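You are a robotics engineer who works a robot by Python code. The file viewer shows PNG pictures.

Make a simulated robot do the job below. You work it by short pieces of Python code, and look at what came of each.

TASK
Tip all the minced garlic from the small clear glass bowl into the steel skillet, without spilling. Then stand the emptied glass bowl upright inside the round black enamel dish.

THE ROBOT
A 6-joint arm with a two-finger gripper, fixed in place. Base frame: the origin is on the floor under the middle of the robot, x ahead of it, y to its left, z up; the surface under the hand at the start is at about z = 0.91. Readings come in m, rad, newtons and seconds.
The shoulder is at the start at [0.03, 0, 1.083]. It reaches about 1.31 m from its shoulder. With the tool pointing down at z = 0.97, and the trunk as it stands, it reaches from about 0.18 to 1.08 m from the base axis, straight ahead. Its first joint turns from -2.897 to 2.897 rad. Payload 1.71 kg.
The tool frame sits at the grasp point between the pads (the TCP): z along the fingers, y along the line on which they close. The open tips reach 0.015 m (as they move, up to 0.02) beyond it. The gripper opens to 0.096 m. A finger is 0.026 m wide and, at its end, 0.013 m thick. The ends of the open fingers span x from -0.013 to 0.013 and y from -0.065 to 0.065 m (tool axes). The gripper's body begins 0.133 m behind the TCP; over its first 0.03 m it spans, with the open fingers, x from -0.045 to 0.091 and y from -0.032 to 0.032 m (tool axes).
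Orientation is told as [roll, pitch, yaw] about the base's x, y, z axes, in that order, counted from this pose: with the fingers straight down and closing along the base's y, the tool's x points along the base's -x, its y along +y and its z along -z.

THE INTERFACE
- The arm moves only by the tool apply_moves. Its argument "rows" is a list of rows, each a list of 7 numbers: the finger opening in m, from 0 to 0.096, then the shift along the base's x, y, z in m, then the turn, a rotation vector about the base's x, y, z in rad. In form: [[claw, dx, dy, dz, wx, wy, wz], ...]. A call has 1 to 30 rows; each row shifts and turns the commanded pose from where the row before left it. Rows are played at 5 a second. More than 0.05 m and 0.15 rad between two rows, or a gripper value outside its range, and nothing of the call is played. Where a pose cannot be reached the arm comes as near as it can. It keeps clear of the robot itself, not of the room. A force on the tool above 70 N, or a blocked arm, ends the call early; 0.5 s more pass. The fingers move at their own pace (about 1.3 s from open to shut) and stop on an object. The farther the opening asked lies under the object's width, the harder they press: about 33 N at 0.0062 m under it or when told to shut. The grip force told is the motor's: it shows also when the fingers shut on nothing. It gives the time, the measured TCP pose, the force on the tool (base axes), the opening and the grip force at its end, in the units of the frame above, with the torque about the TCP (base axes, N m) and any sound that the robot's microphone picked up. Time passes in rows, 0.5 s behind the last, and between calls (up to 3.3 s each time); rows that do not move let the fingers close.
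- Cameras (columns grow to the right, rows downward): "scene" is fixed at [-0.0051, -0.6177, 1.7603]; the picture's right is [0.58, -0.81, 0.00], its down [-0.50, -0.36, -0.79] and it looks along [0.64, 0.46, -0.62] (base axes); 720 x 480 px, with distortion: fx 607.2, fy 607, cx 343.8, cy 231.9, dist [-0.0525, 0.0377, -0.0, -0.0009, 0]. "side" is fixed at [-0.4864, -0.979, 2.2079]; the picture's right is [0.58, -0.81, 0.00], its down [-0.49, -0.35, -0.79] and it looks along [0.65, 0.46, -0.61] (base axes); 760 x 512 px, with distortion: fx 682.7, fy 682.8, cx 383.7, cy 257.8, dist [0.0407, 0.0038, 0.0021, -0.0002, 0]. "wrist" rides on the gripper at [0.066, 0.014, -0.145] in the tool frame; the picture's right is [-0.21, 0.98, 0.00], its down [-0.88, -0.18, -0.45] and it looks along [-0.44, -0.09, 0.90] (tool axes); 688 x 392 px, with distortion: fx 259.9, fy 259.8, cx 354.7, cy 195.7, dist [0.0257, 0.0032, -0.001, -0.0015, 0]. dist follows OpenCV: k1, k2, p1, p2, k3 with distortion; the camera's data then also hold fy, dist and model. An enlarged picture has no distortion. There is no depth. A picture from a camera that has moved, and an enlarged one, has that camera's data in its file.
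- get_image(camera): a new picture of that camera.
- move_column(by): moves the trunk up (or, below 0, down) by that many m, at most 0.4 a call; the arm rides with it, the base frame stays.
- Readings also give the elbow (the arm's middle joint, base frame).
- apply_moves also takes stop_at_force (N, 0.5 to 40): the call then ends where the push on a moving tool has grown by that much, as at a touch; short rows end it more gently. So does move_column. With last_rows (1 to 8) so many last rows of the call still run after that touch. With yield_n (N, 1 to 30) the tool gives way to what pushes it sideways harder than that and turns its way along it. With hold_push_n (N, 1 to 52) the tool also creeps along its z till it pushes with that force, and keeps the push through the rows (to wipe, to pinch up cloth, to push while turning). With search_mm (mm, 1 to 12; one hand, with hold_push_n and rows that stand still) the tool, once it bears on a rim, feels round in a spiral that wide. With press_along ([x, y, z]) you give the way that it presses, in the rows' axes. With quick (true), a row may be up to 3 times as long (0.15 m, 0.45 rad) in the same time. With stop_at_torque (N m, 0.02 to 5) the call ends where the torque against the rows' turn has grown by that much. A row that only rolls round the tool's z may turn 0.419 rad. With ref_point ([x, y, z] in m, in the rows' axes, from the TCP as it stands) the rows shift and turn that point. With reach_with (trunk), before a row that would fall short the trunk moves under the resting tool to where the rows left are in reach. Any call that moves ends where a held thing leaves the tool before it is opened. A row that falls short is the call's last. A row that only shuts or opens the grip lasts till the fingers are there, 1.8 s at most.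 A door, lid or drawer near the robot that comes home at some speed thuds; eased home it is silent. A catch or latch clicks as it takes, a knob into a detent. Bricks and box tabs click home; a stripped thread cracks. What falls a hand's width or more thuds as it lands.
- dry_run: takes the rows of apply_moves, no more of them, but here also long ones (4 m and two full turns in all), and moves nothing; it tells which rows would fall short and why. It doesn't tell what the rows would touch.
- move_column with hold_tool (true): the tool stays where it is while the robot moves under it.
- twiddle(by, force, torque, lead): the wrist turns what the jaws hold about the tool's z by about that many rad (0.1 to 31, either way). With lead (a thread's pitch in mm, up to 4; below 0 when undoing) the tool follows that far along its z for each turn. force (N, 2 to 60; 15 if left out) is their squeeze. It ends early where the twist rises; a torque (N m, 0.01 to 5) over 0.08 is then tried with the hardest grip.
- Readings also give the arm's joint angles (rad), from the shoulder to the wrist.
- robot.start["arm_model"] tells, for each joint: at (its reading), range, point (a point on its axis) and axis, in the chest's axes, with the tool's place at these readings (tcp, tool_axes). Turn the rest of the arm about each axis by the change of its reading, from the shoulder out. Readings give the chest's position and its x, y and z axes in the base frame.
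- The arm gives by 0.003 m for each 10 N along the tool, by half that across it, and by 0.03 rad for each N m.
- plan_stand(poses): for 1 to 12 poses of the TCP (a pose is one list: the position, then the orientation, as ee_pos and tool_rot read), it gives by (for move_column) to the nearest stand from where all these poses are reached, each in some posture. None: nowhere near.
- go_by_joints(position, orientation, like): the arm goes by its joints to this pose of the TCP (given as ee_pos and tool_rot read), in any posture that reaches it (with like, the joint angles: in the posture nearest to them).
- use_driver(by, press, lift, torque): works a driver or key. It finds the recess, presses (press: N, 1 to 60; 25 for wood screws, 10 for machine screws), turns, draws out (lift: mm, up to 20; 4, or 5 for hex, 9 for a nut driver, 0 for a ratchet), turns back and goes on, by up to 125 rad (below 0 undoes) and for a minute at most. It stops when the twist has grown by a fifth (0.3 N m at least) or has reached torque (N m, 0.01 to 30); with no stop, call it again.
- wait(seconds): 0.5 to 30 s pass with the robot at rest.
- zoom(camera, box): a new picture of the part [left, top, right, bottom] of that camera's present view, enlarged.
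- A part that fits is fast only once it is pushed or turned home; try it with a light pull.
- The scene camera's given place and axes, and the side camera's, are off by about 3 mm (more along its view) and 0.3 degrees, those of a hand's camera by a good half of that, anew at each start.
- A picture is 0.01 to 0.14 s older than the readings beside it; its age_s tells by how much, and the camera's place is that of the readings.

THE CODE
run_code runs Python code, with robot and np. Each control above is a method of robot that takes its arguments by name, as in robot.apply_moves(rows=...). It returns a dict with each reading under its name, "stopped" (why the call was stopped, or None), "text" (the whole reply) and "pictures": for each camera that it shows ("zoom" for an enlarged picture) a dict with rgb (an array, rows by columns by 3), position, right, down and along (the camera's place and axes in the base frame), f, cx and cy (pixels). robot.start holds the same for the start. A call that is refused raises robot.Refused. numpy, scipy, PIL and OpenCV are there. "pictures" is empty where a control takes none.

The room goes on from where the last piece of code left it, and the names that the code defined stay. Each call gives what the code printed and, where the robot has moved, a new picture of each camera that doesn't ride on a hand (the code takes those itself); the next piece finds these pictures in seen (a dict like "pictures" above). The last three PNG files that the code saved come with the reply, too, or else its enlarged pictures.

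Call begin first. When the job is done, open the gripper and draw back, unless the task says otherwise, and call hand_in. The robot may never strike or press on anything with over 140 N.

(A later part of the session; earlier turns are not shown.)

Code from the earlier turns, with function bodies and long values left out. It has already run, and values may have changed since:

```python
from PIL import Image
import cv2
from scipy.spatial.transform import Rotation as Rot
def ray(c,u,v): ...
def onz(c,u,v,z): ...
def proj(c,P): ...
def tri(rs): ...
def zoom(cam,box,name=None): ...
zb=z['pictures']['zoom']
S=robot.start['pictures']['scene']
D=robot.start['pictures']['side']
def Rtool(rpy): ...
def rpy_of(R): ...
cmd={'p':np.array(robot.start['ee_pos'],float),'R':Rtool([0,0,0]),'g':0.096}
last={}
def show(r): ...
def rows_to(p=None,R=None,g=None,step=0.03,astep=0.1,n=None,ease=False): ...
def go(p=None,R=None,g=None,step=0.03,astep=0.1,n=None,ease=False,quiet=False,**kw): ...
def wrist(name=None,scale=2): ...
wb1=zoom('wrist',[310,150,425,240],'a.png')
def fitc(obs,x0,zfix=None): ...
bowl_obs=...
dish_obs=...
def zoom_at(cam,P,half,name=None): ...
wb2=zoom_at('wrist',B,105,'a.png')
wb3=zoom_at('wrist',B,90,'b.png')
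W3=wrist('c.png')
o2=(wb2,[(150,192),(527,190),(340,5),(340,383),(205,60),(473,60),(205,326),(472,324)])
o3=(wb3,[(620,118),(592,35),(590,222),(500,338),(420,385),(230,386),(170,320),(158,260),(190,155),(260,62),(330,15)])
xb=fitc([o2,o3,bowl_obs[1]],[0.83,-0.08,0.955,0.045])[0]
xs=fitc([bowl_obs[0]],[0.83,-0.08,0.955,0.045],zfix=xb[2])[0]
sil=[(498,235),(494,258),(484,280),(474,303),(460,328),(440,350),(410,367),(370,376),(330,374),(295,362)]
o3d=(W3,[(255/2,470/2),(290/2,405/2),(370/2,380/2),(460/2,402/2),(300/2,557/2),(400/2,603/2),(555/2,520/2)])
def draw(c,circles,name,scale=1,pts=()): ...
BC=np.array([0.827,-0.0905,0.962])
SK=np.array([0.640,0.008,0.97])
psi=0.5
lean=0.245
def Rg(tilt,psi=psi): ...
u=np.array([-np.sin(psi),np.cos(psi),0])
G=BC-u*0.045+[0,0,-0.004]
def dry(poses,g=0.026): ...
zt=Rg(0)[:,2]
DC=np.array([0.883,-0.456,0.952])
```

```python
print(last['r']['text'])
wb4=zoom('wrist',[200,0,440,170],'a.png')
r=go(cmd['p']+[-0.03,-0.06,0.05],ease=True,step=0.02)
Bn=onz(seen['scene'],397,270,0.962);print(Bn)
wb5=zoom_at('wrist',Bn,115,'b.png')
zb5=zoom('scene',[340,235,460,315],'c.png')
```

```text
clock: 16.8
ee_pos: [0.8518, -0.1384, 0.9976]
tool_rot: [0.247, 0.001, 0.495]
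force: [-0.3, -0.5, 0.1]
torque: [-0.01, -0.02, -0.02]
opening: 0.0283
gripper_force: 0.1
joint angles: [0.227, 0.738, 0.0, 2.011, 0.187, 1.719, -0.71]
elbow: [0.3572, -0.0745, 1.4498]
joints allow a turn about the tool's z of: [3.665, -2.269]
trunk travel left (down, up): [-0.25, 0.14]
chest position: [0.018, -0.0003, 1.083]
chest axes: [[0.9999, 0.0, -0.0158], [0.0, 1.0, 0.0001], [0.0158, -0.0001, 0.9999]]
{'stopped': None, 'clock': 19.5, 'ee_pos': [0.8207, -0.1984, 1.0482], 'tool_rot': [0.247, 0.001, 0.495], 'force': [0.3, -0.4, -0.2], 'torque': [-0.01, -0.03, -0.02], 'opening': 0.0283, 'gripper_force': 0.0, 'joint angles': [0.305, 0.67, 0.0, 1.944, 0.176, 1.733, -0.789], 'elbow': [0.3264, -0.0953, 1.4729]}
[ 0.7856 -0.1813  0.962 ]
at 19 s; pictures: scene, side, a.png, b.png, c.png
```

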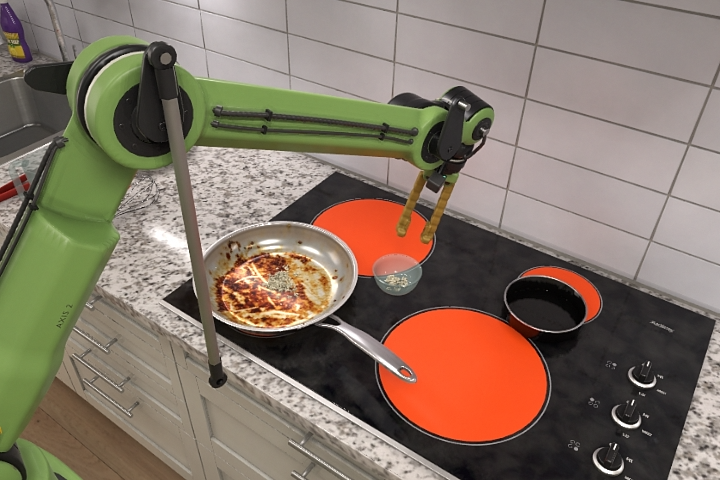

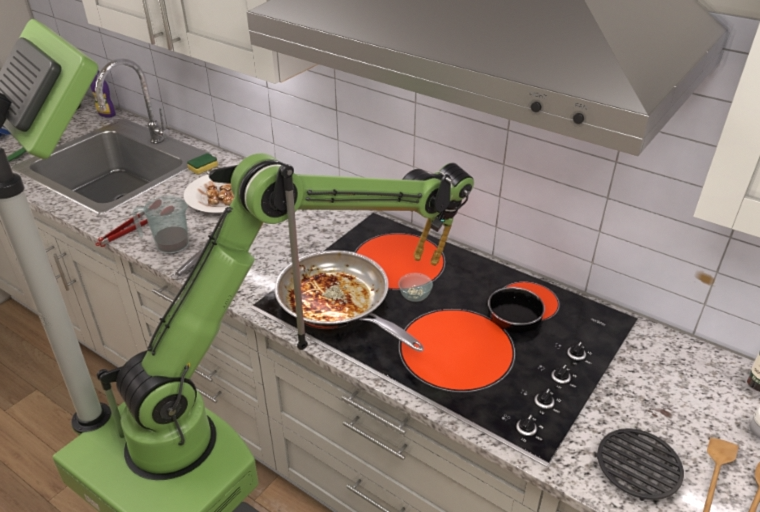

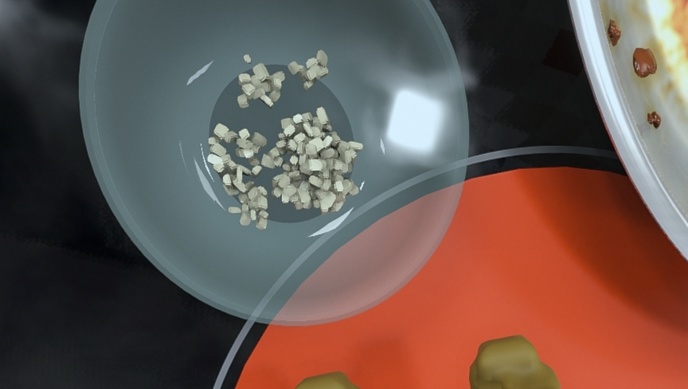

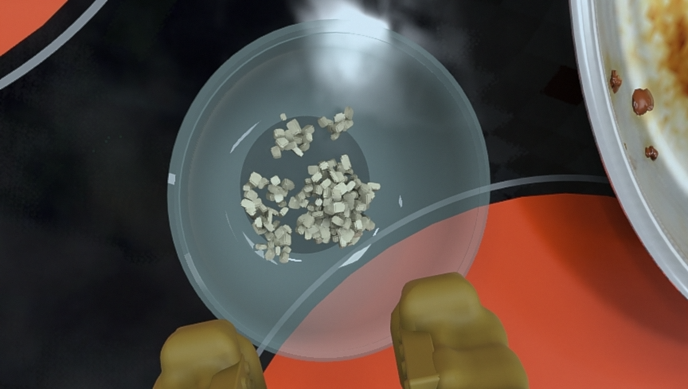

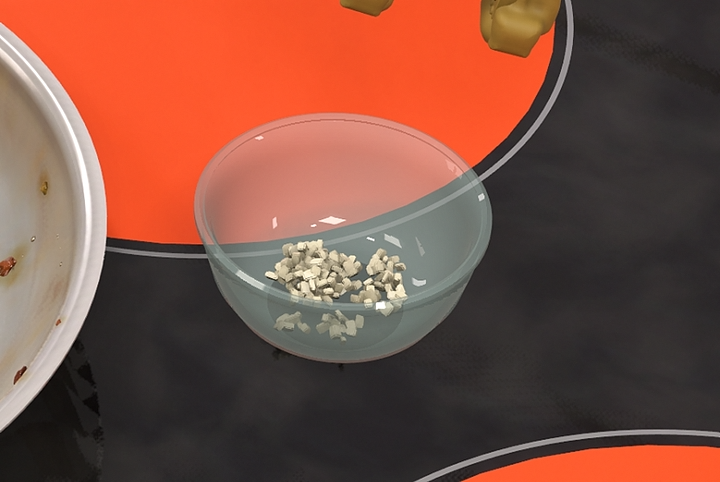

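```python
o4=(wb4,[(79,90),(97,0),(430,0),(469,140),(300,326),(120,222),(200,298),(400,290),(452,220)])
o5=(wb5,[(167,200),(490,185),(325,19),(330,361),(210,77),(440,65),(200,300),(470,265)])
o5s=(zb5,[(194,207),(493,220),(335,112),(240,137),(440,140),(350,315),(250,290),(450,283)])
print(fitc([o4,o5],[0.79,-0.18,0.96,0.049],zfix=0.962))
print(fitc([o4],[0.79,-0.18,0.96,0.049],zfix=0.962),fitc([o5],[0.79,-0.18,0.96,0.049],zfix=0.962))
print(fitc([o4,o5,o5s],[0.79,-0.18,0.96,0.049]))
# rod
for el,j1,top,bs,bd in [([0.3264,-0.0953,1.4729],0.305,(161,55),(217,379),(301,344)),([0.3572,-0.0745,1.4498],0.227,(181,60),(229,367),(307,340)),([0.2924,-0.0942,1.497],0.347,(123,42),(195,386),(290,345))]:
    n=np.array([-np.sin(j1),-np.cos(j1),0])
    for off in (0.08,0.10):
        out=[]
        for c,px in ((S,top),(S,bs),(D,bd)):
            o,d=ray(c,*px);t=((np.array(el)+off*n-o)@n)/(d@n);out.append(o+t*d-el)
        print(off,*out)
print('counter edge',onz(S,250,385,0.915),onz(S,400,462,0.915),onz(S,100,280,0.915))
```

```text
(array([ 0.7902, -0.1828,  0.96  ,  0.0492]), np.float64(0.0009037597379116871))
(array([ 0.7911, -0.1826,  4.7315,  0.0489]), np.float64(0.0002482406106193713)) (array([ 0.7895, -0.183 ,  0.96  ,  0.0492]), np.float64(0.00034474290747940617))
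(array([ 0.7899, -0.1817,  0.9591,  0.0498]), np.float64(0.0032965103471653268))
0.08 [-0.0005 -0.0837  0.0786] [-0.0085 -0.0812 -0.3716] [-0.0126 -0.0799 -0.368 ]
0.1 [-0.0132 -0.1007  0.0867] [-0.021  -0.0982 -0.3461] [-0.0285 -0.0959 -0.3461]
0.08 [ 0.0068 -0.0837  0.0793] [-0.0002 -0.0821 -0.3763] [-0.0032 -0.0814 -0.3752]
0.1 [-0.0071 -0.101   0.088 ] [-0.0139 -0.0994 -0.3504] [-0.0202 -0.098  -0.3523]
0.08 [-0.002  -0.0844  0.0775] [-0.0098 -0.0815 -0.3743] [-0.0125 -0.0806 -0.3682]
0.1 [-0.0135 -0.1015  0.0847] [-0.021  -0.0987 -0.3495] [-0.0276 -0.0964 -0.347 ]
counter edge [ 0.4331 -0.1068  0.915 ] [ 0.4585 -0.3919  0.915 ] [0.4491 0.3254 0.915 ]
at 19 s; pictures: none, as the robot has not moved
```

```python
BC=np.array([0.7902,-0.1828,0.9615])
G=BC-u*0.045+[0,0,-0.004]
r=go(G-0.035*zt+[0.001,0,0],ease=True,step=0.015)
wb6=zoom('wrist',[250,60,520,240],'a.png')
draw(wb6,[[*BC,0.049]],'a.png',1.5,pts=[G])
zoom('scene',[350,210,470,310],'b.png')
```

```text
{'stopped': None, 'clock': 21.5, 'ee_pos': [0.8139, -0.2294, 0.9925], 'tool_rot': [0.247, 0.001, 0.495], 'force': [0.0, -0.1, 0.2], 'torque': [0.0, 0.02, 0.01], 'opening': 0.0283, 'gripper_force': 0.1, 'joint angles': [0.342, 0.726, 0.0, 2.035, 0.169, 1.74, -0.826], 'elbow': [0.3399, -0.1115, 1.4564]}
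at 22 s; pictures: scene, side, a.png, b.png
```

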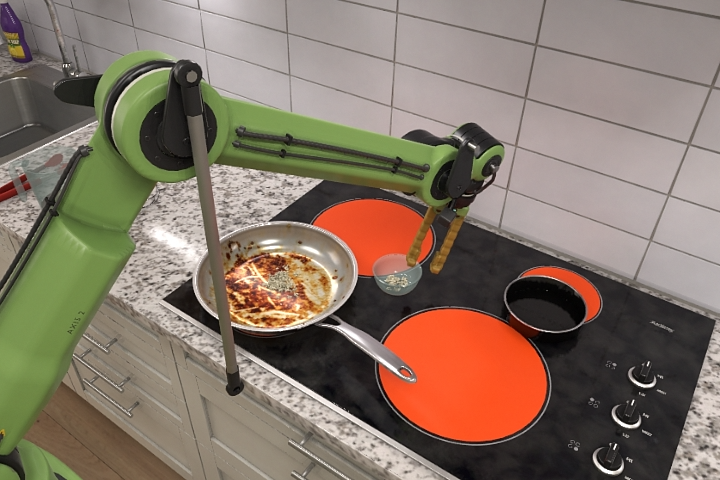

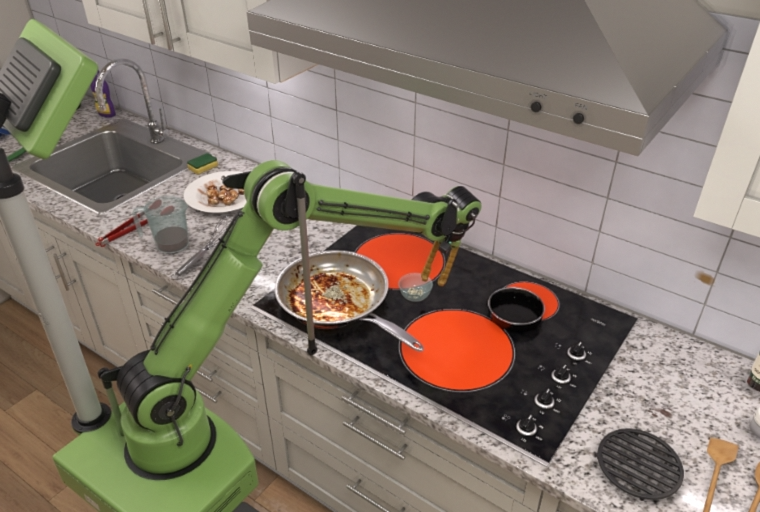

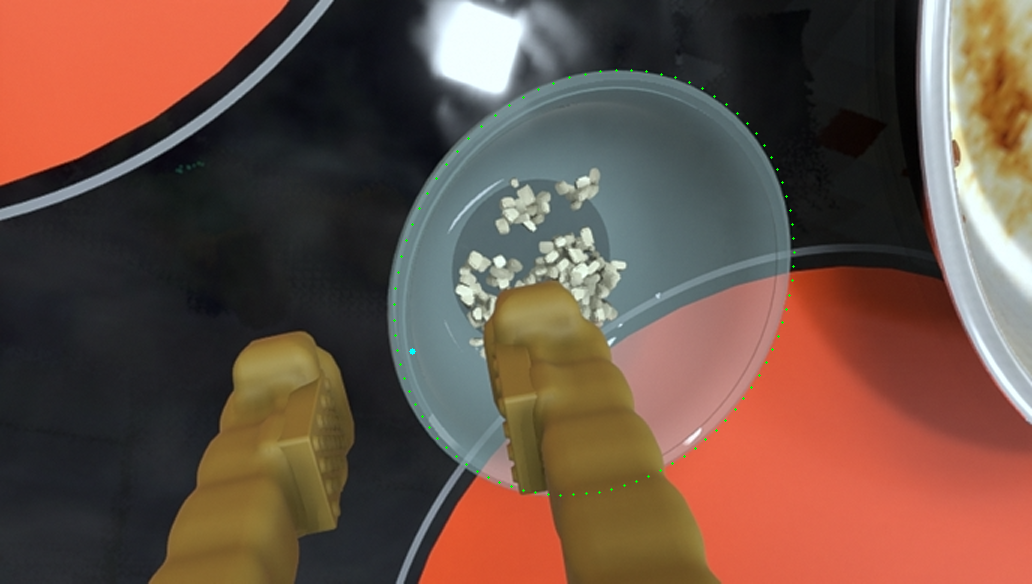

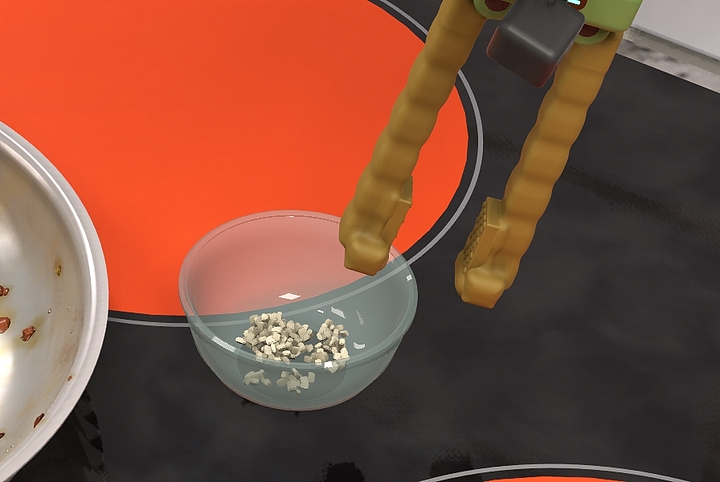

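```python
G=BC-u*0.0452+[0,0,-0.006]
r=go(G+[0.0003,-0.0005,-0.0005],step=0.005,stop_at_force=4)
wb7=zoom('wrist',[250,60,520,240],'a.png')
draw(wb7,[[*BC,0.049]],'a.png',1.5,pts=[G])
zoom('scene',[350,220,470,310],'b.png')
```

```text
{'stopped': None, 'clock': 23.8, 'ee_pos': [0.8103, -0.2229, 0.9567], 'tool_rot': [0.247, 0.001, 0.495], 'force': [0.2, 0.1, -0.9], 'torque': [-0.05, 0.02, 0.0], 'opening': 0.0283, 'gripper_force': 0.1, 'joint angles': [0.337, 0.75, 0.0, 2.103, 0.169, 1.738, -0.82], 'elbow': [0.35, -0.1122, 1.4469]}
at 24 s; pictures: scene, side, a.png, b.png
```

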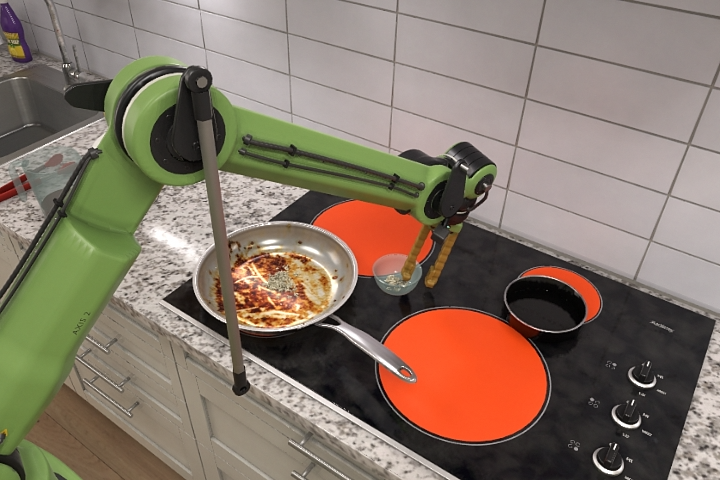

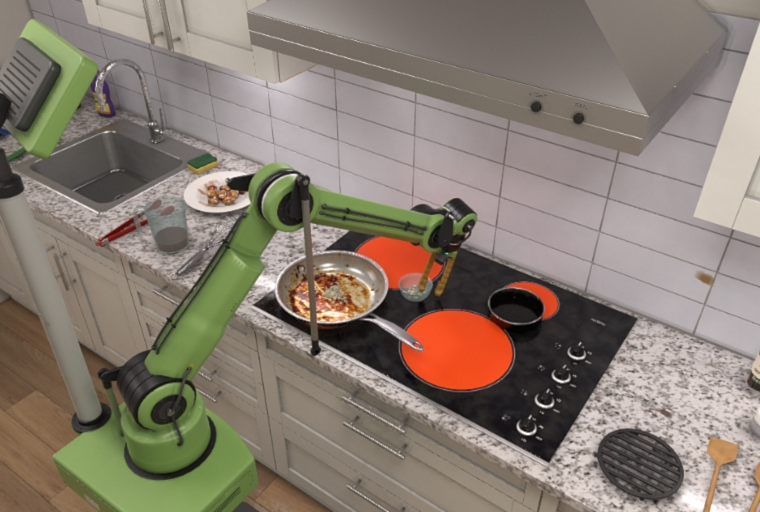

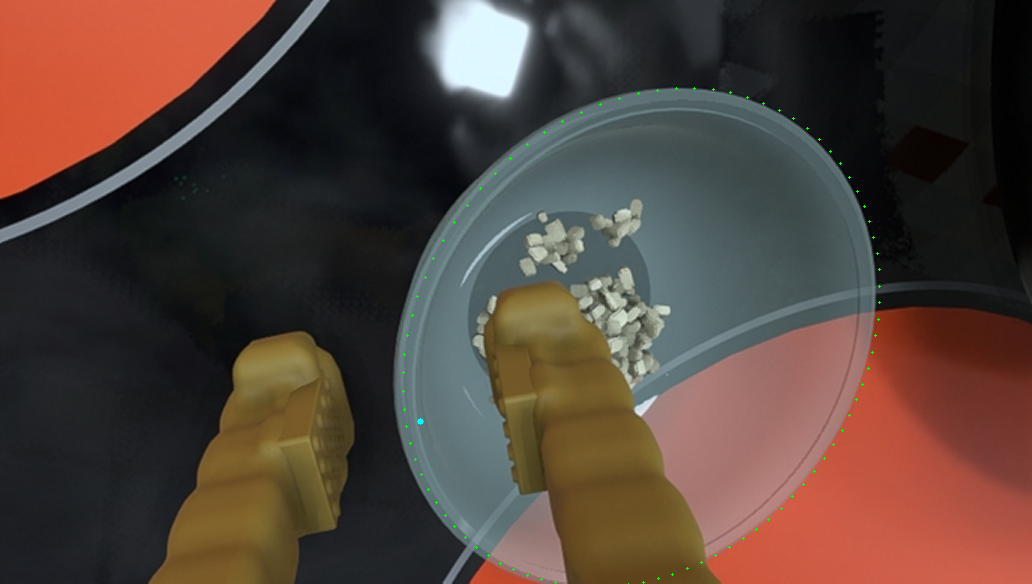

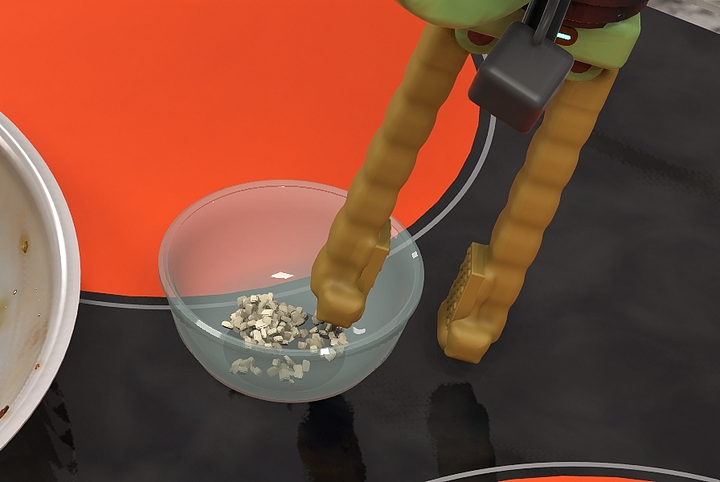

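```python
rows=[[g,0,0,0,0,0,0] for g in (0.022,0.016,0.012,0.008,0.004,0.0,0.0,0.0)]
r=robot.apply_moves(rows=rows);cmd['g']=0.0;show(r)
wb8=zoom('wrist',[280,70,550,260],'a.png')
draw(wb8,[[*BC,0.049]],'a.png',1.5,pts=[G])
zoom('scene',[350,220,470,310],'b.png')
```

```text
{'stopped': None, 'clock': 26.2, 'ee_pos': [0.8106, -0.2226, 0.9562], 'tool_rot': [0.248, -0.001, 0.497], 'force': [0.6, 0.0, 0.6], 'torque': [0.0, -0.01, -0.01], 'opening': 0.0039, 'gripper_force': 30.5, 'joint angles': [0.339, 0.752, 0.0, 2.103, 0.175, 1.738, -0.822], 'elbow': [0.35, -0.1122, 1.4469]}
at 26 s; pictures: scene, side, a.png, b.png
```

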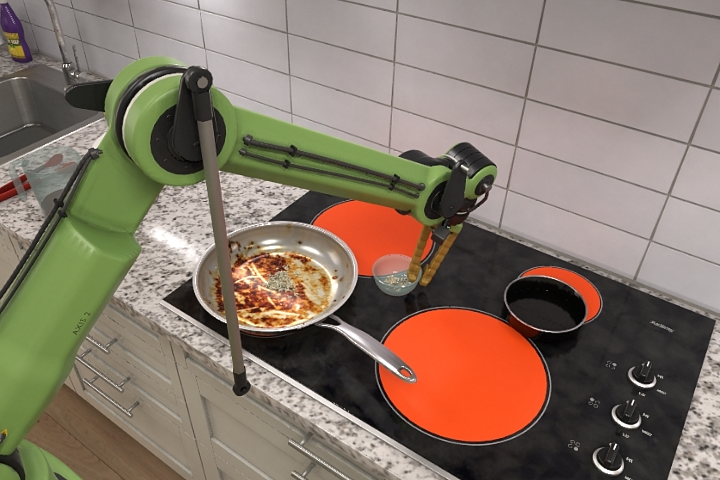

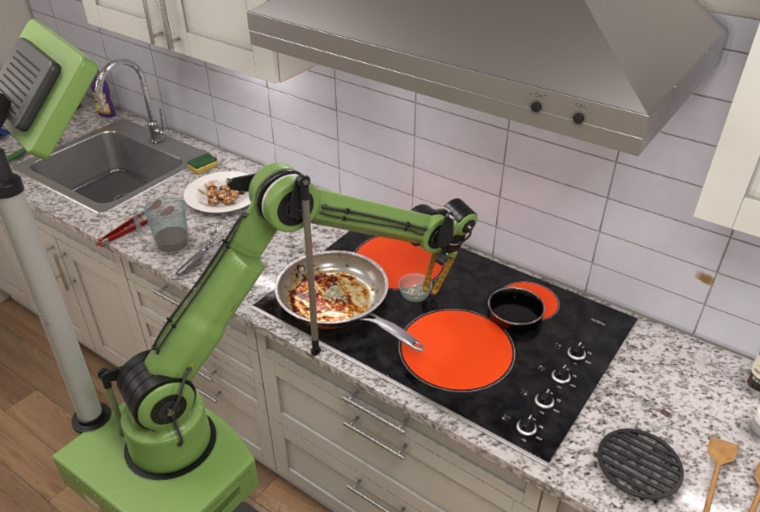

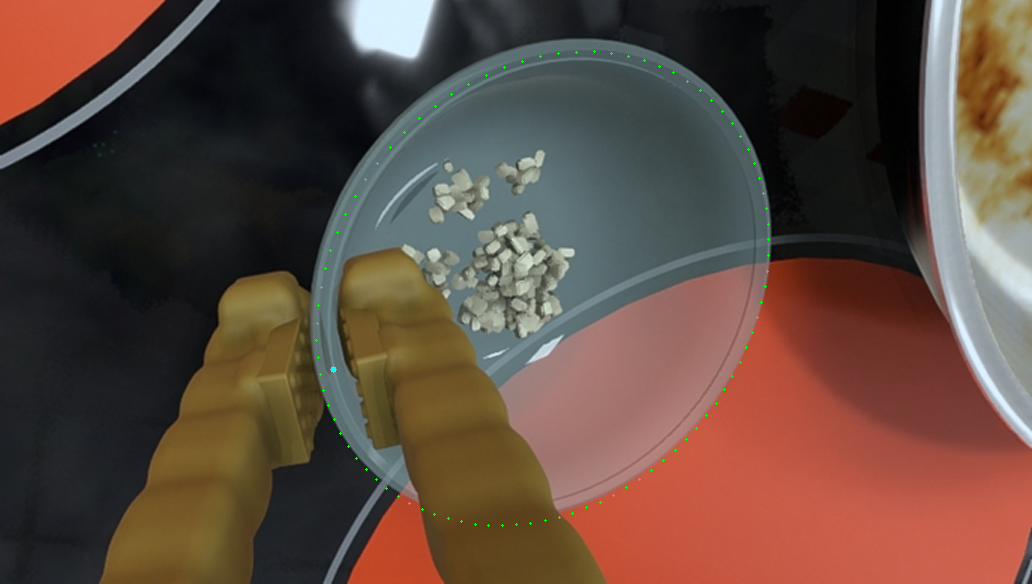

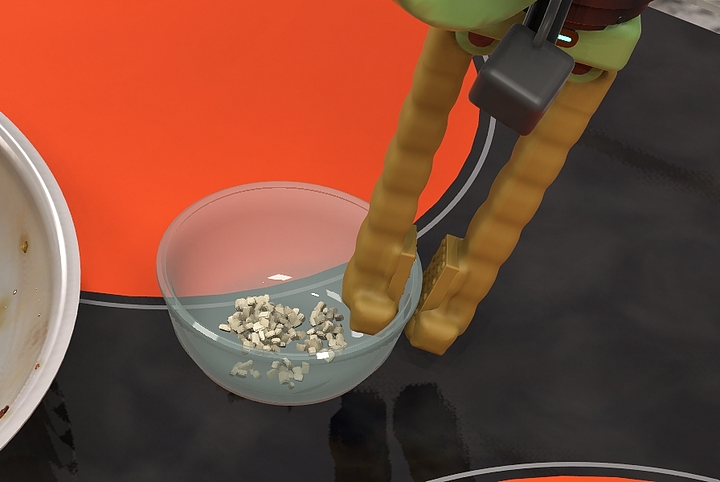

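```python
Pg=np.array(r['ee_pos']);Rgr=Rtool(r['tool_rot'])
r=go(cmd['p']+[0,0,0.02],step=0.005,ease=True)
r=robot.wait(seconds=1.0);show(r)
wb9=zoom('wrist',[280,70,550,260],'a.png')
draw(wb9,[[*(BC+np.array(r['ee_pos'])-Pg),0.049]],'a.png',1.5)
zoom('scene',[350,220,470,310],'b.png')
```

```text
{'stopped': None, 'clock': 28.4, 'ee_pos': [0.8104, -0.2232, 0.976], 'tool_rot': [0.248, -0.001, 0.497], 'force': [-0.1, 0.2, -0.6], 'torque': [-0.06, -0.01, -0.03], 'opening': 0.0039, 'gripper_force': 31.0, 'joint angles': [0.339, 0.731, 0.0, 2.072, 0.175, 1.737, -0.822], 'elbow': [0.3446, -0.1111, 1.4553]}
{'stopped': None, 'clock': 29.4, 'ee_pos': [0.8105, -0.2233, 0.9758], 'tool_rot': [0.248, -0.001, 0.497], 'force': [-0.3, 0.1, -1.1], 'torque': [-0.09, -0.03, 0.02], 'opening': 0.0039, 'gripper_force': 30.3, 'joint angles': [0.339, 0.731, 0.0, 2.072, 0.175, 1.737, -0.822], 'elbow': [0.3446, -0.1111, 1.4553]}
at 29 s; pictures: scene, side, a.png, b.png
```

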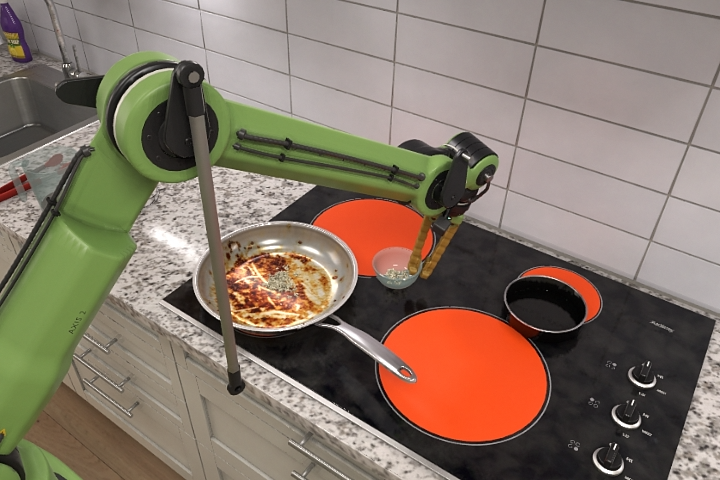

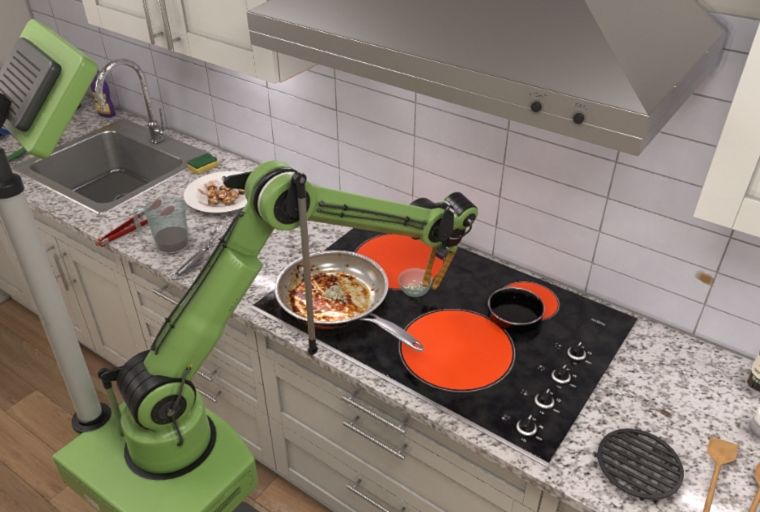

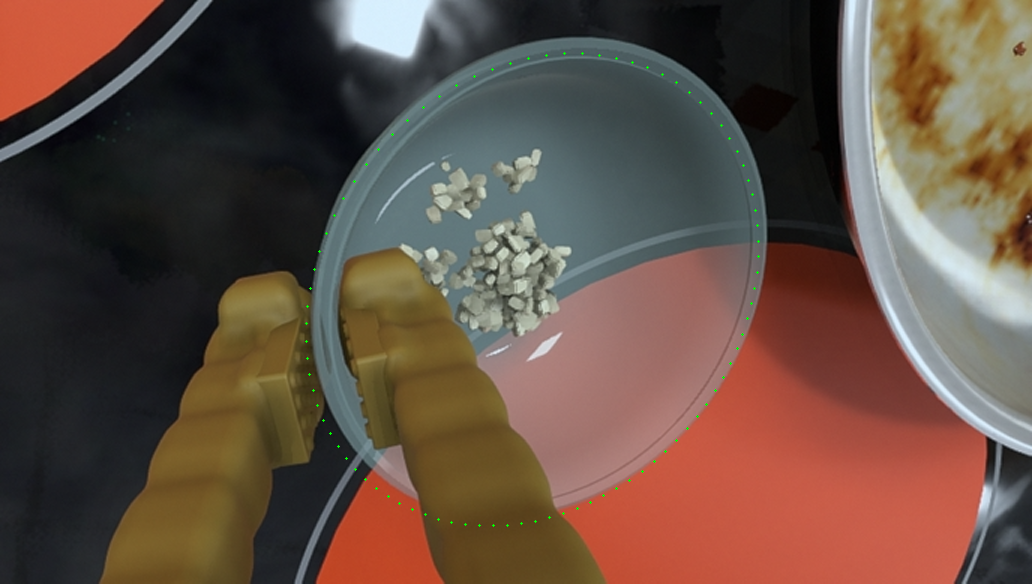

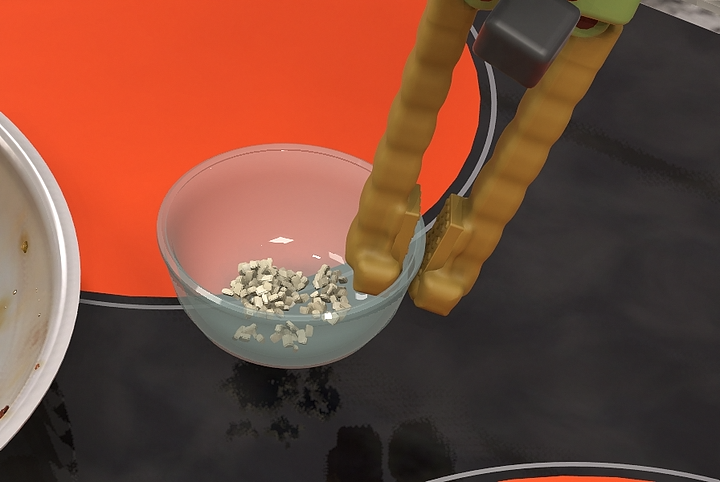

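```python
Bt=Rgr.T@(np.array([0.7883,-0.1835,0.9615])-Pg)   # rim centre in tool frame
Lt=Rgr.T@(np.array([0.7883,-0.1835,0.9615])+0.049*u-Pg)  # pouring lip in tool frame
def pose_lip(L,th,ps=psi):
    R=Rg(th,ps);return np.array(L)-R@Lt,R
r=go(cmd['p']+[0,0,0.075],step=0.015,ease=True)
Lxy=SK[:2]-0.012*u[:2]
p,R=pose_lip([*Lxy,1.055],0)
r=go(p,R,step=0.025,ease=True)
W5=wrist('a.png')
draw(W5,[[*SK,0.161]],'a.png',2,pts=[[*Lxy,0.925]])
```

```text
{'stopped': None, 'clock': 31.5, 'ee_pos': [0.8089, -0.2227, 1.0509], 'tool_rot': [0.246, -0.001, 0.497], 'force': [0.8, -0.9, -0.6], 'torque': [-0.03, 0.0, 0.01], 'opening': 0.0039, 'gripper_force': 30.7, 'joint angles': [0.339, 0.66, 0.0, 1.946, 0.175, 1.737, -0.822], 'elbow': [0.3181, -0.102, 1.4765]}
{'stopped': None, 'clock': 34.6, 'ee_pos': [0.6905, -0.0846, 1.0505], 'tool_rot': [0.248, -0.001, 0.497], 'force': [-0.7, 0.3, -0.8], 'torque': [-0.05, -0.01, 0.01], 'opening': 0.0039, 'gripper_force': 30.7, 'joint angles': [0.204, 0.387, 0.0, 2.115, 0.194, 1.712, -0.689], 'elbow': [0.2147, -0.0383, 1.5469]}
at 35 s; pictures: scene, side, a.png
```

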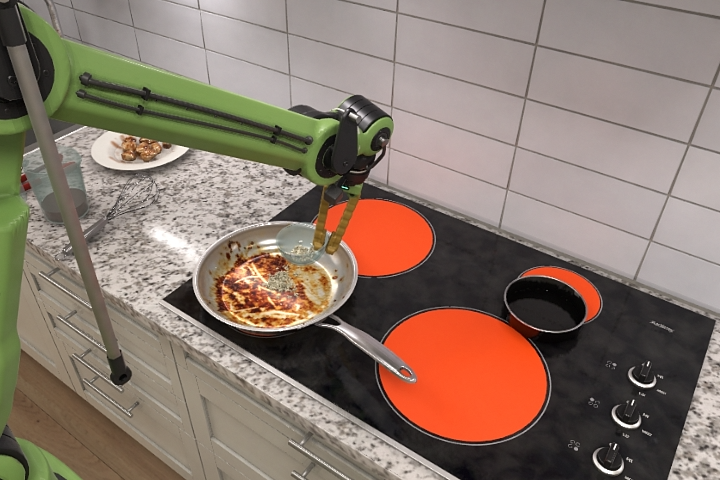

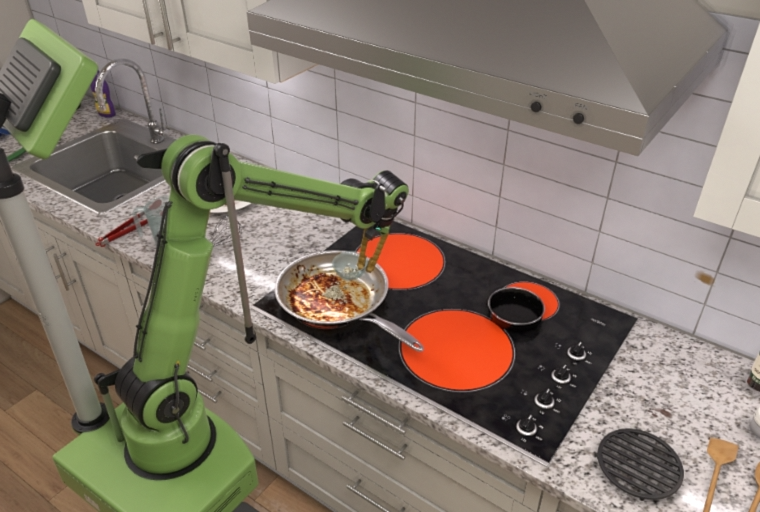

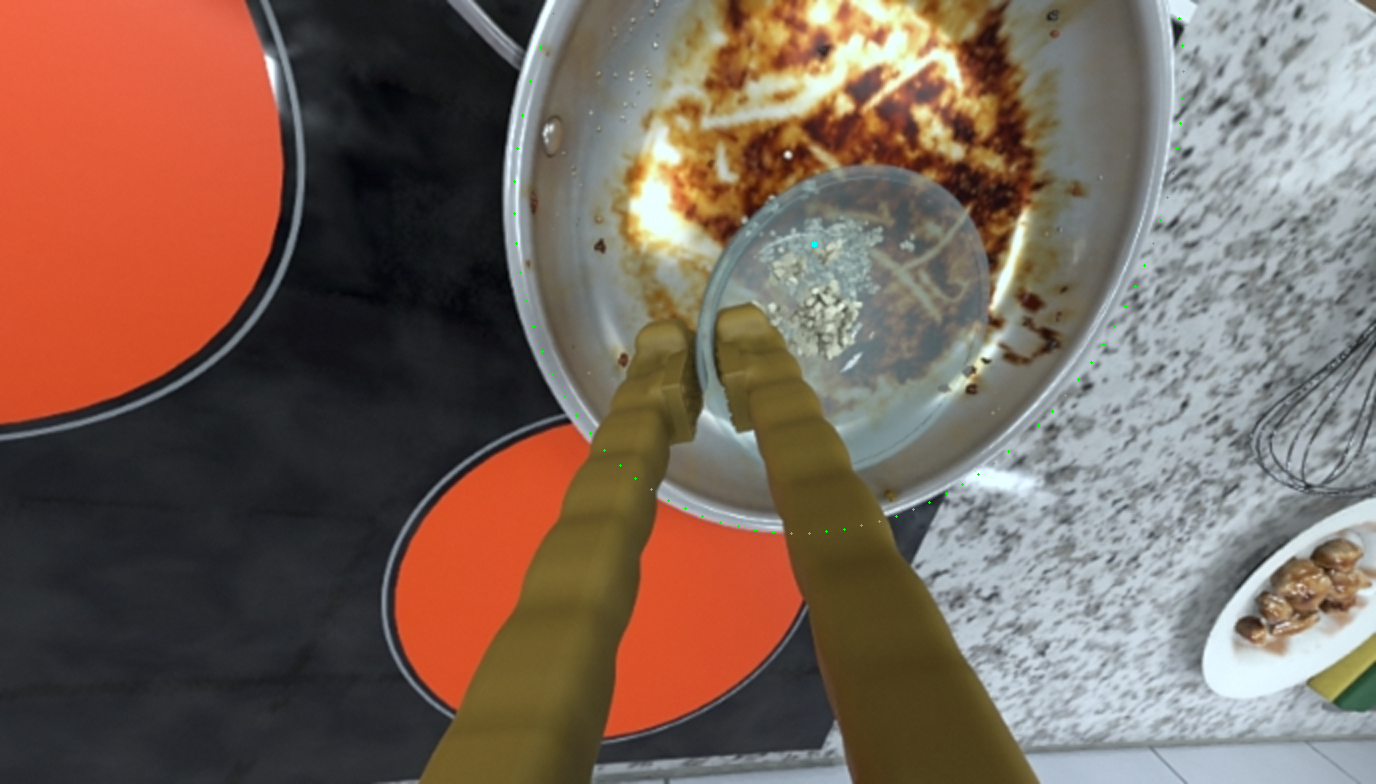

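```python
st={'th':0.0,'L':np.array([*Lxy,1.055])}
def tilt(th,L,dth=0.05,**kw):
    L=np.array(L,float);n=int(max(1,np.ceil(abs(th-st['th'])/dth),np.ceil(np.linalg.norm(L-st['L'])/0.012)))
    rows=[];p0,Ra=cmd['p'],cmd['R']
    for s in np.linspace(0,1,n+1)[1:]:
        p,R=pose_lip(st['L']+(L-st['L'])*s,st['th']+(th-st['th'])*s)
        rows.append([0.0,*map(float,p-p0),*map(float,Rot.from_matrix(R@Ra.T).as_rotvec())]);p0,Ra=p,R
    for i in range(0,n,30):
        r=robot.apply_moves(rows=rows[i:i+30],**kw)
        if r['stopped']:
            cmd.update(p=np.array(r['ee_pos'],float),R=Rtool(r['tool_rot']));show(r);return r
    cmd.update(p=p0,R=Ra);st.update(th=th,L=L);show(r);print('want',p0,rpy_of(Ra));return r
r=tilt(np.radians(60),[*Lxy,0.985],dth=0.06)
zoom('wrist',[280,70,550,260],'a.png')
zoom('scene',[180,170,400,350],'b.png')
```

```text
{'stopped': None, 'clock': 38.6, 'ee_pos': [0.6687, -0.0487, 1.0649], 'tool_rot': [-0.795, 0.002, 0.501], 'force': [0.0, -0.3, -1.3], 'torque': [-0.01, 0.02, 0.03], 'opening': 0.0039, 'gripper_force': 30.1, 'joint angles': [-0.204, 0.227, 0.0, 2.334, -0.778, 1.351, -0.202], 'elbow': [0.1405, 0.024, 1.5687]}
want [ 0.6713 -0.0471  1.0639] [-0.8022  0.      0.5   ]
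at 39 s; pictures: scene, side, a.png, b.png
```

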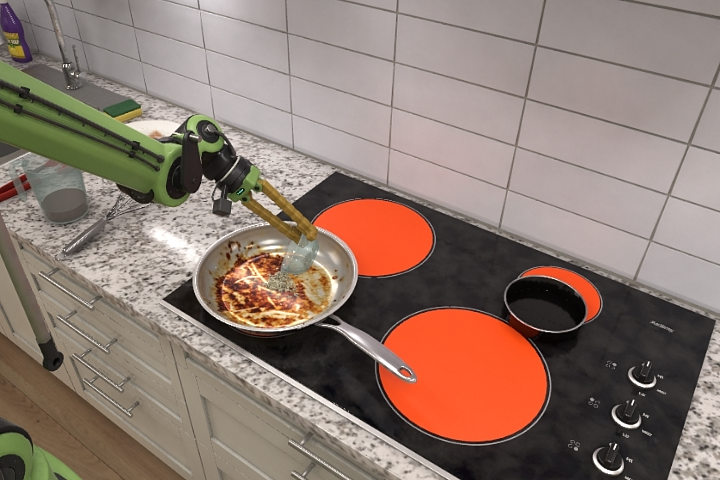

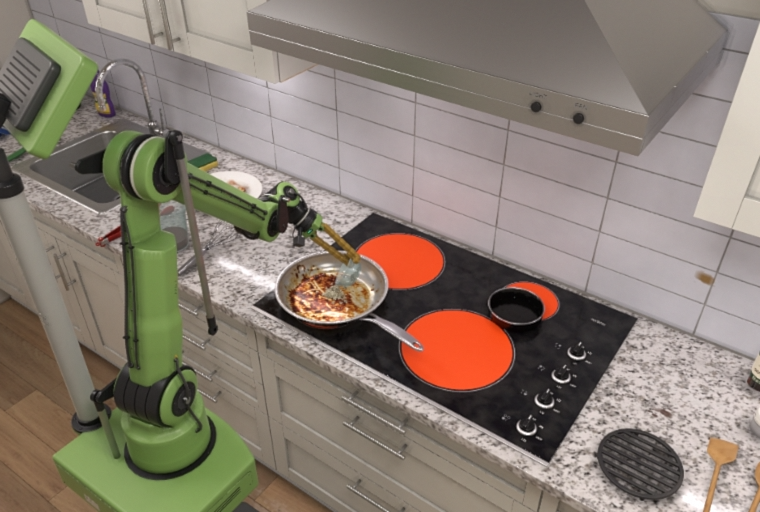

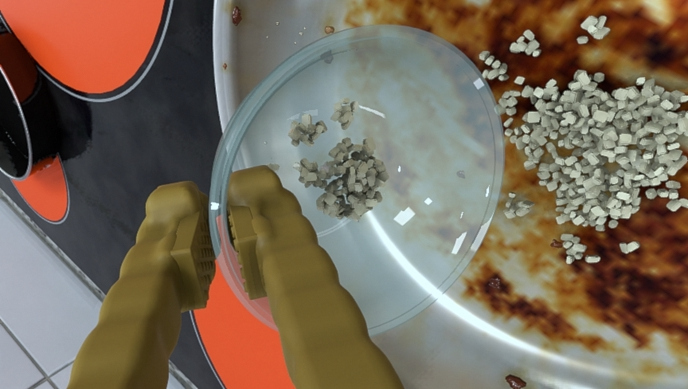

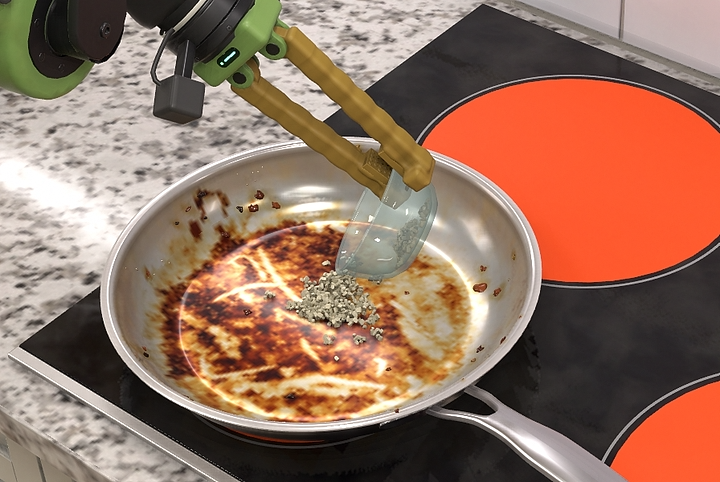

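```python
r=tilt(np.radians(95),[*Lxy,0.975],dth=0.04)
r=robot.wait(seconds=1.0)
zoom('wrist',[280,70,550,260],'a.png')
zoom('scene',[180,170,400,350],'b.png')
```

```text
{'stopped': None, 'clock': 42.4, 'ee_pos': [0.6433, -0.001, 1.0708], 'tool_rot': [-1.413, 0.001, 0.496], 'force': [0.2, -0.3, -0.8], 'torque': [0.05, 0.03, 0.05], 'opening': 0.0034, 'gripper_force': 30.5, 'joint angles': [-0.429, 0.457, 0.0, 2.683, -1.421, 1.503, 0.002], 'elbow': [0.2302, 0.0911, 1.5312]}
want [0.6452 0.0008 1.0691] [-1.4131  0.      0.5   ]
at 44 s; pictures: scene, side, a.png, b.png
```

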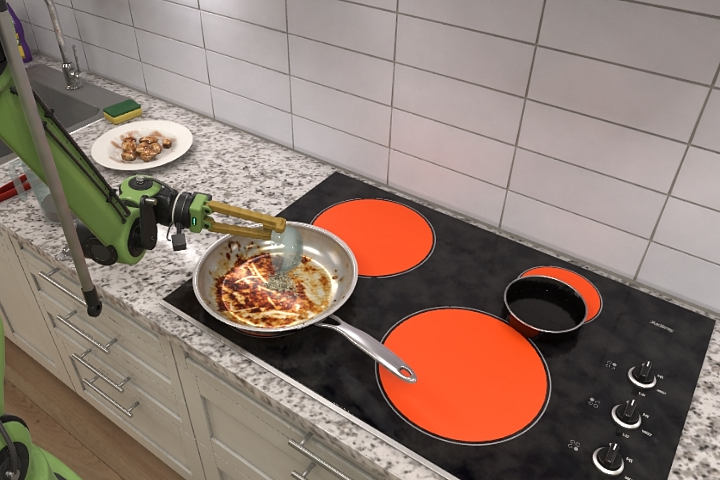

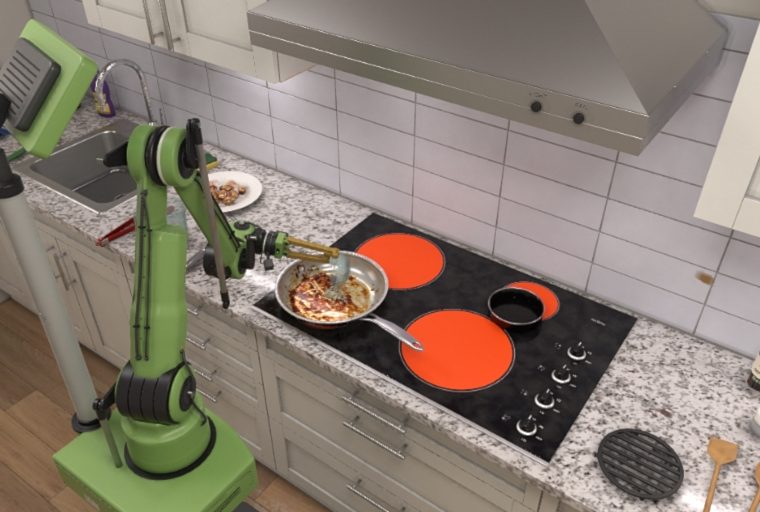

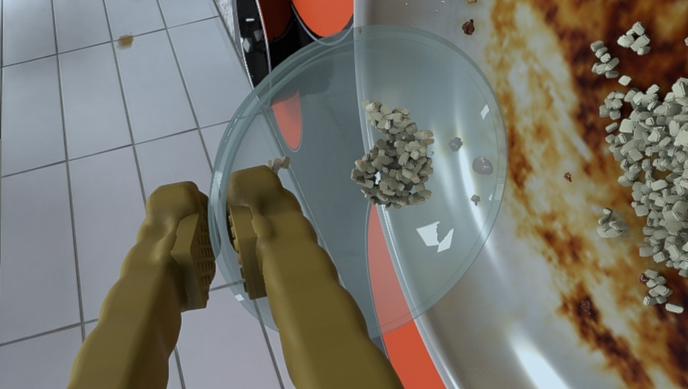

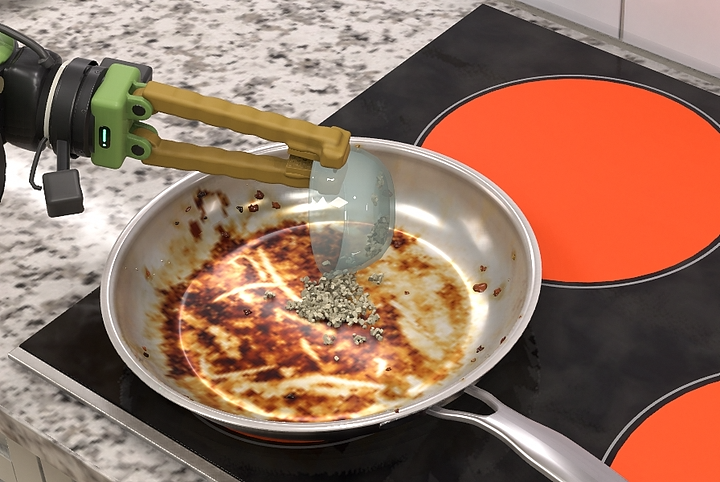

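```python
for th,lz in ((105,0.985),(120,1.025),(135,1.085),(150,1.16)):
    p,R=pose_lip([*Lxy,lz],np.radians(th));print(th,p,p-0.252*R[:,2])
dry([pose_lip([*Lxy,lz],np.radians(th)) for th,lz in ((105,0.985),(120,1.025),(135,1.085),(150,1.16))],g=0.0)
r=tilt(np.radians(107),[*Lxy,0.985],dth=0.04)
r=tilt(np.radians(120),[*Lxy,1.025],dth=0.04)
r=robot.wait(seconds=1.5);show(r)
zoom('wrist',[280,70,550,260],'a.png')
zoom('scene',[180,170,400,350],'b.png')
```

```text
105 [0.6374 0.0151 1.0771] [0.5166 0.2362 1.0729]
120 [0.6263 0.0354 1.1089] [0.5101 0.2481 1.0396]
135 [0.6165 0.0532 1.155 ] [0.5129 0.2429 1.0254]
150 [0.6089 0.0672 1.2114] [0.5249 0.221  1.0302]
every row is in reach
{'stopped': None, 'clock': 45.2, 'ee_pos': [0.6315, 0.0183, 1.0768], 'tool_rot': [-1.624, 0.002, 0.495], 'force': [-0.8, -0.6, -0.8], 'torque': [0.02, 0.02, -0.01], 'opening': 0.0034, 'gripper_force': 30.2, 'joint angles': [-0.473, 0.562, 0.0, 2.791, -1.63, 1.55, 0.014], 'elbow': [0.269, 0.124, 1.503]}
want [0.6358 0.0179 1.0764] [-1.6225  0.      0.5   ]
{'stopped': None, 'clock': 46.9, 'ee_pos': [0.6249, 0.0341, 1.1107], 'tool_rot': [-1.852, 0.0, 0.499], 'force': [0.2, 0.1, -0.7], 'torque': [0.01, 0.01, 0.01], 'opening': 0.0034, 'gripper_force': 29.9, 'joint angles': [-0.492, 0.62, 0.0, 2.847, -1.859, 1.567, 0.016], 'elbow': [0.2858, 0.1375, 1.4913]}
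want [0.6263 0.0354 1.1089] [-1.8494  0.      0.5   ]
{'stopped': None, 'clock': 48.4, 'ee_pos': [0.6252, 0.0343, 1.1109], 'tool_rot': [-1.852, 0.0, 0.499], 'force': [0.3, -1.0, -1.0], 'torque': [0.01, 0.01, 0.01], 'opening': 0.0034, 'gripper_force': 30.5, 'joint angles': [-0.492, 0.62, 0.0, 2.845, -1.859, 1.567, 0.016], 'elbow': [0.285, 0.1346, 1.4882]}
at 48 s; pictures: scene, side, a.png, b.png
```

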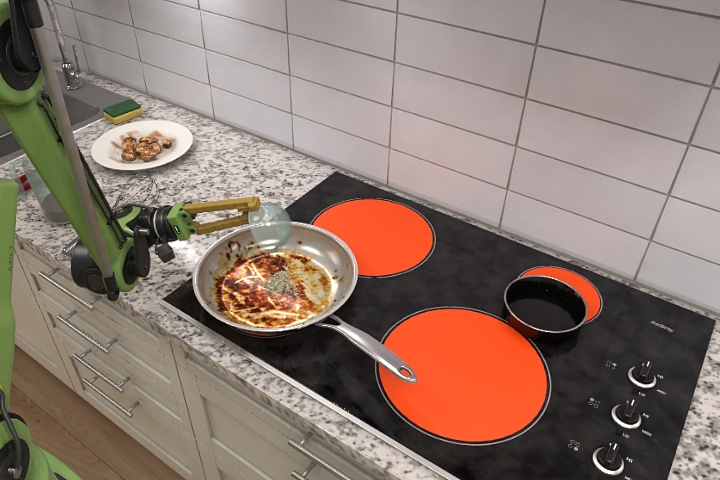

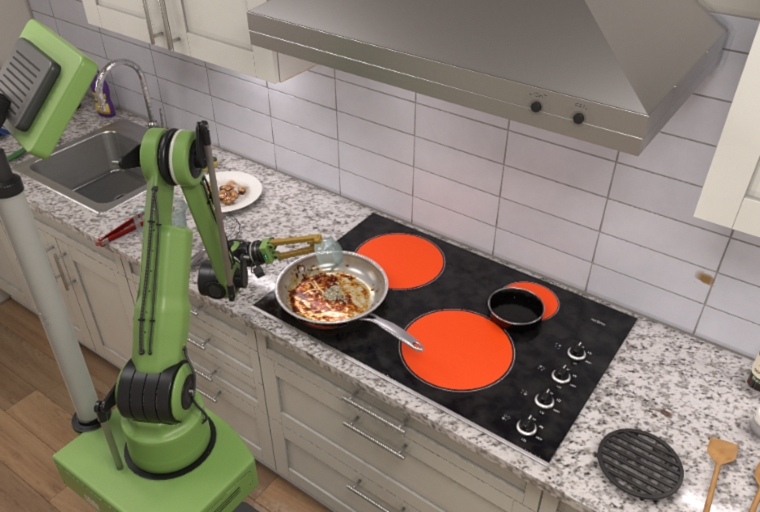

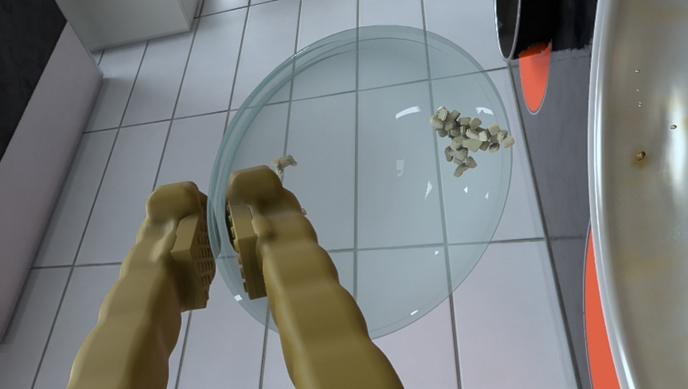

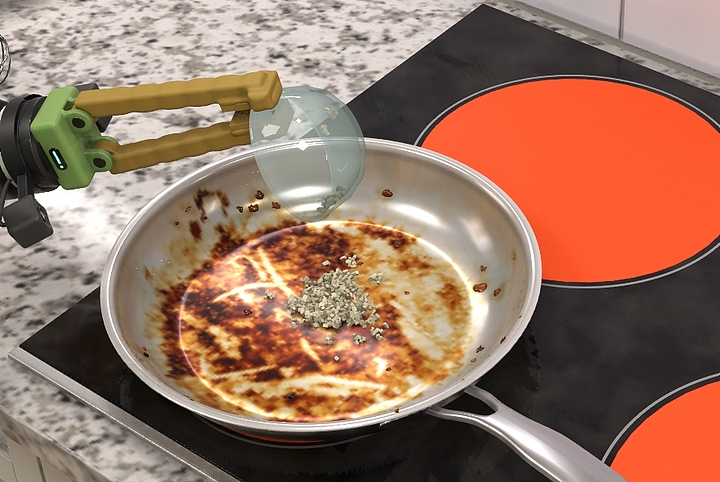

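```python
r=tilt(np.radians(137),[*Lxy,1.10],dth=0.04)
r=robot.wait(seconds=2);show(r)
zoom('wrist',[340,70,500,250],'a.png')
zoom('scene',[180,150,400,350],'b.png')
zoom_at('scene',cmd['p']+cmd['R']@Bt,50,'c.png')
```

```text
{'stopped': None, 'clock': 50.5, 'ee_pos': [0.6141, 0.0557, 1.1683], 'tool_rot': [-2.144, 0.004, 0.503], 'force': [-0.5, -0.7, -1.3], 'torque': [0.02, 0.02, -0.03], 'opening': 0.0034, 'gripper_force': 30.3, 'joint angles': [-0.476, 0.642, 0.0, 2.868, -2.154, 1.557, 0.023], 'elbow': [0.2952, 0.1341, 1.4815]}
want [0.6154 0.0553 1.1678] [-2.1461  0.      0.5   ]
{'stopped': None, 'clock': 52.5, 'ee_pos': [0.6141, 0.0557, 1.1683], 'tool_rot': [-2.144, 0.004, 0.503], 'force': [-0.4, -0.5, -0.6], 'torque': [0.03, 0.02, 0.03], 'opening': 0.0034, 'gripper_force': 30.5, 'joint angles': [-0.476, 0.642, 0.0, 2.868, -2.154, 1.557, 0.023], 'elbow': [0.2959, 0.1355, 1.4839]}
at 53 s; pictures: scene, side, a.png, b.png, c.png
```

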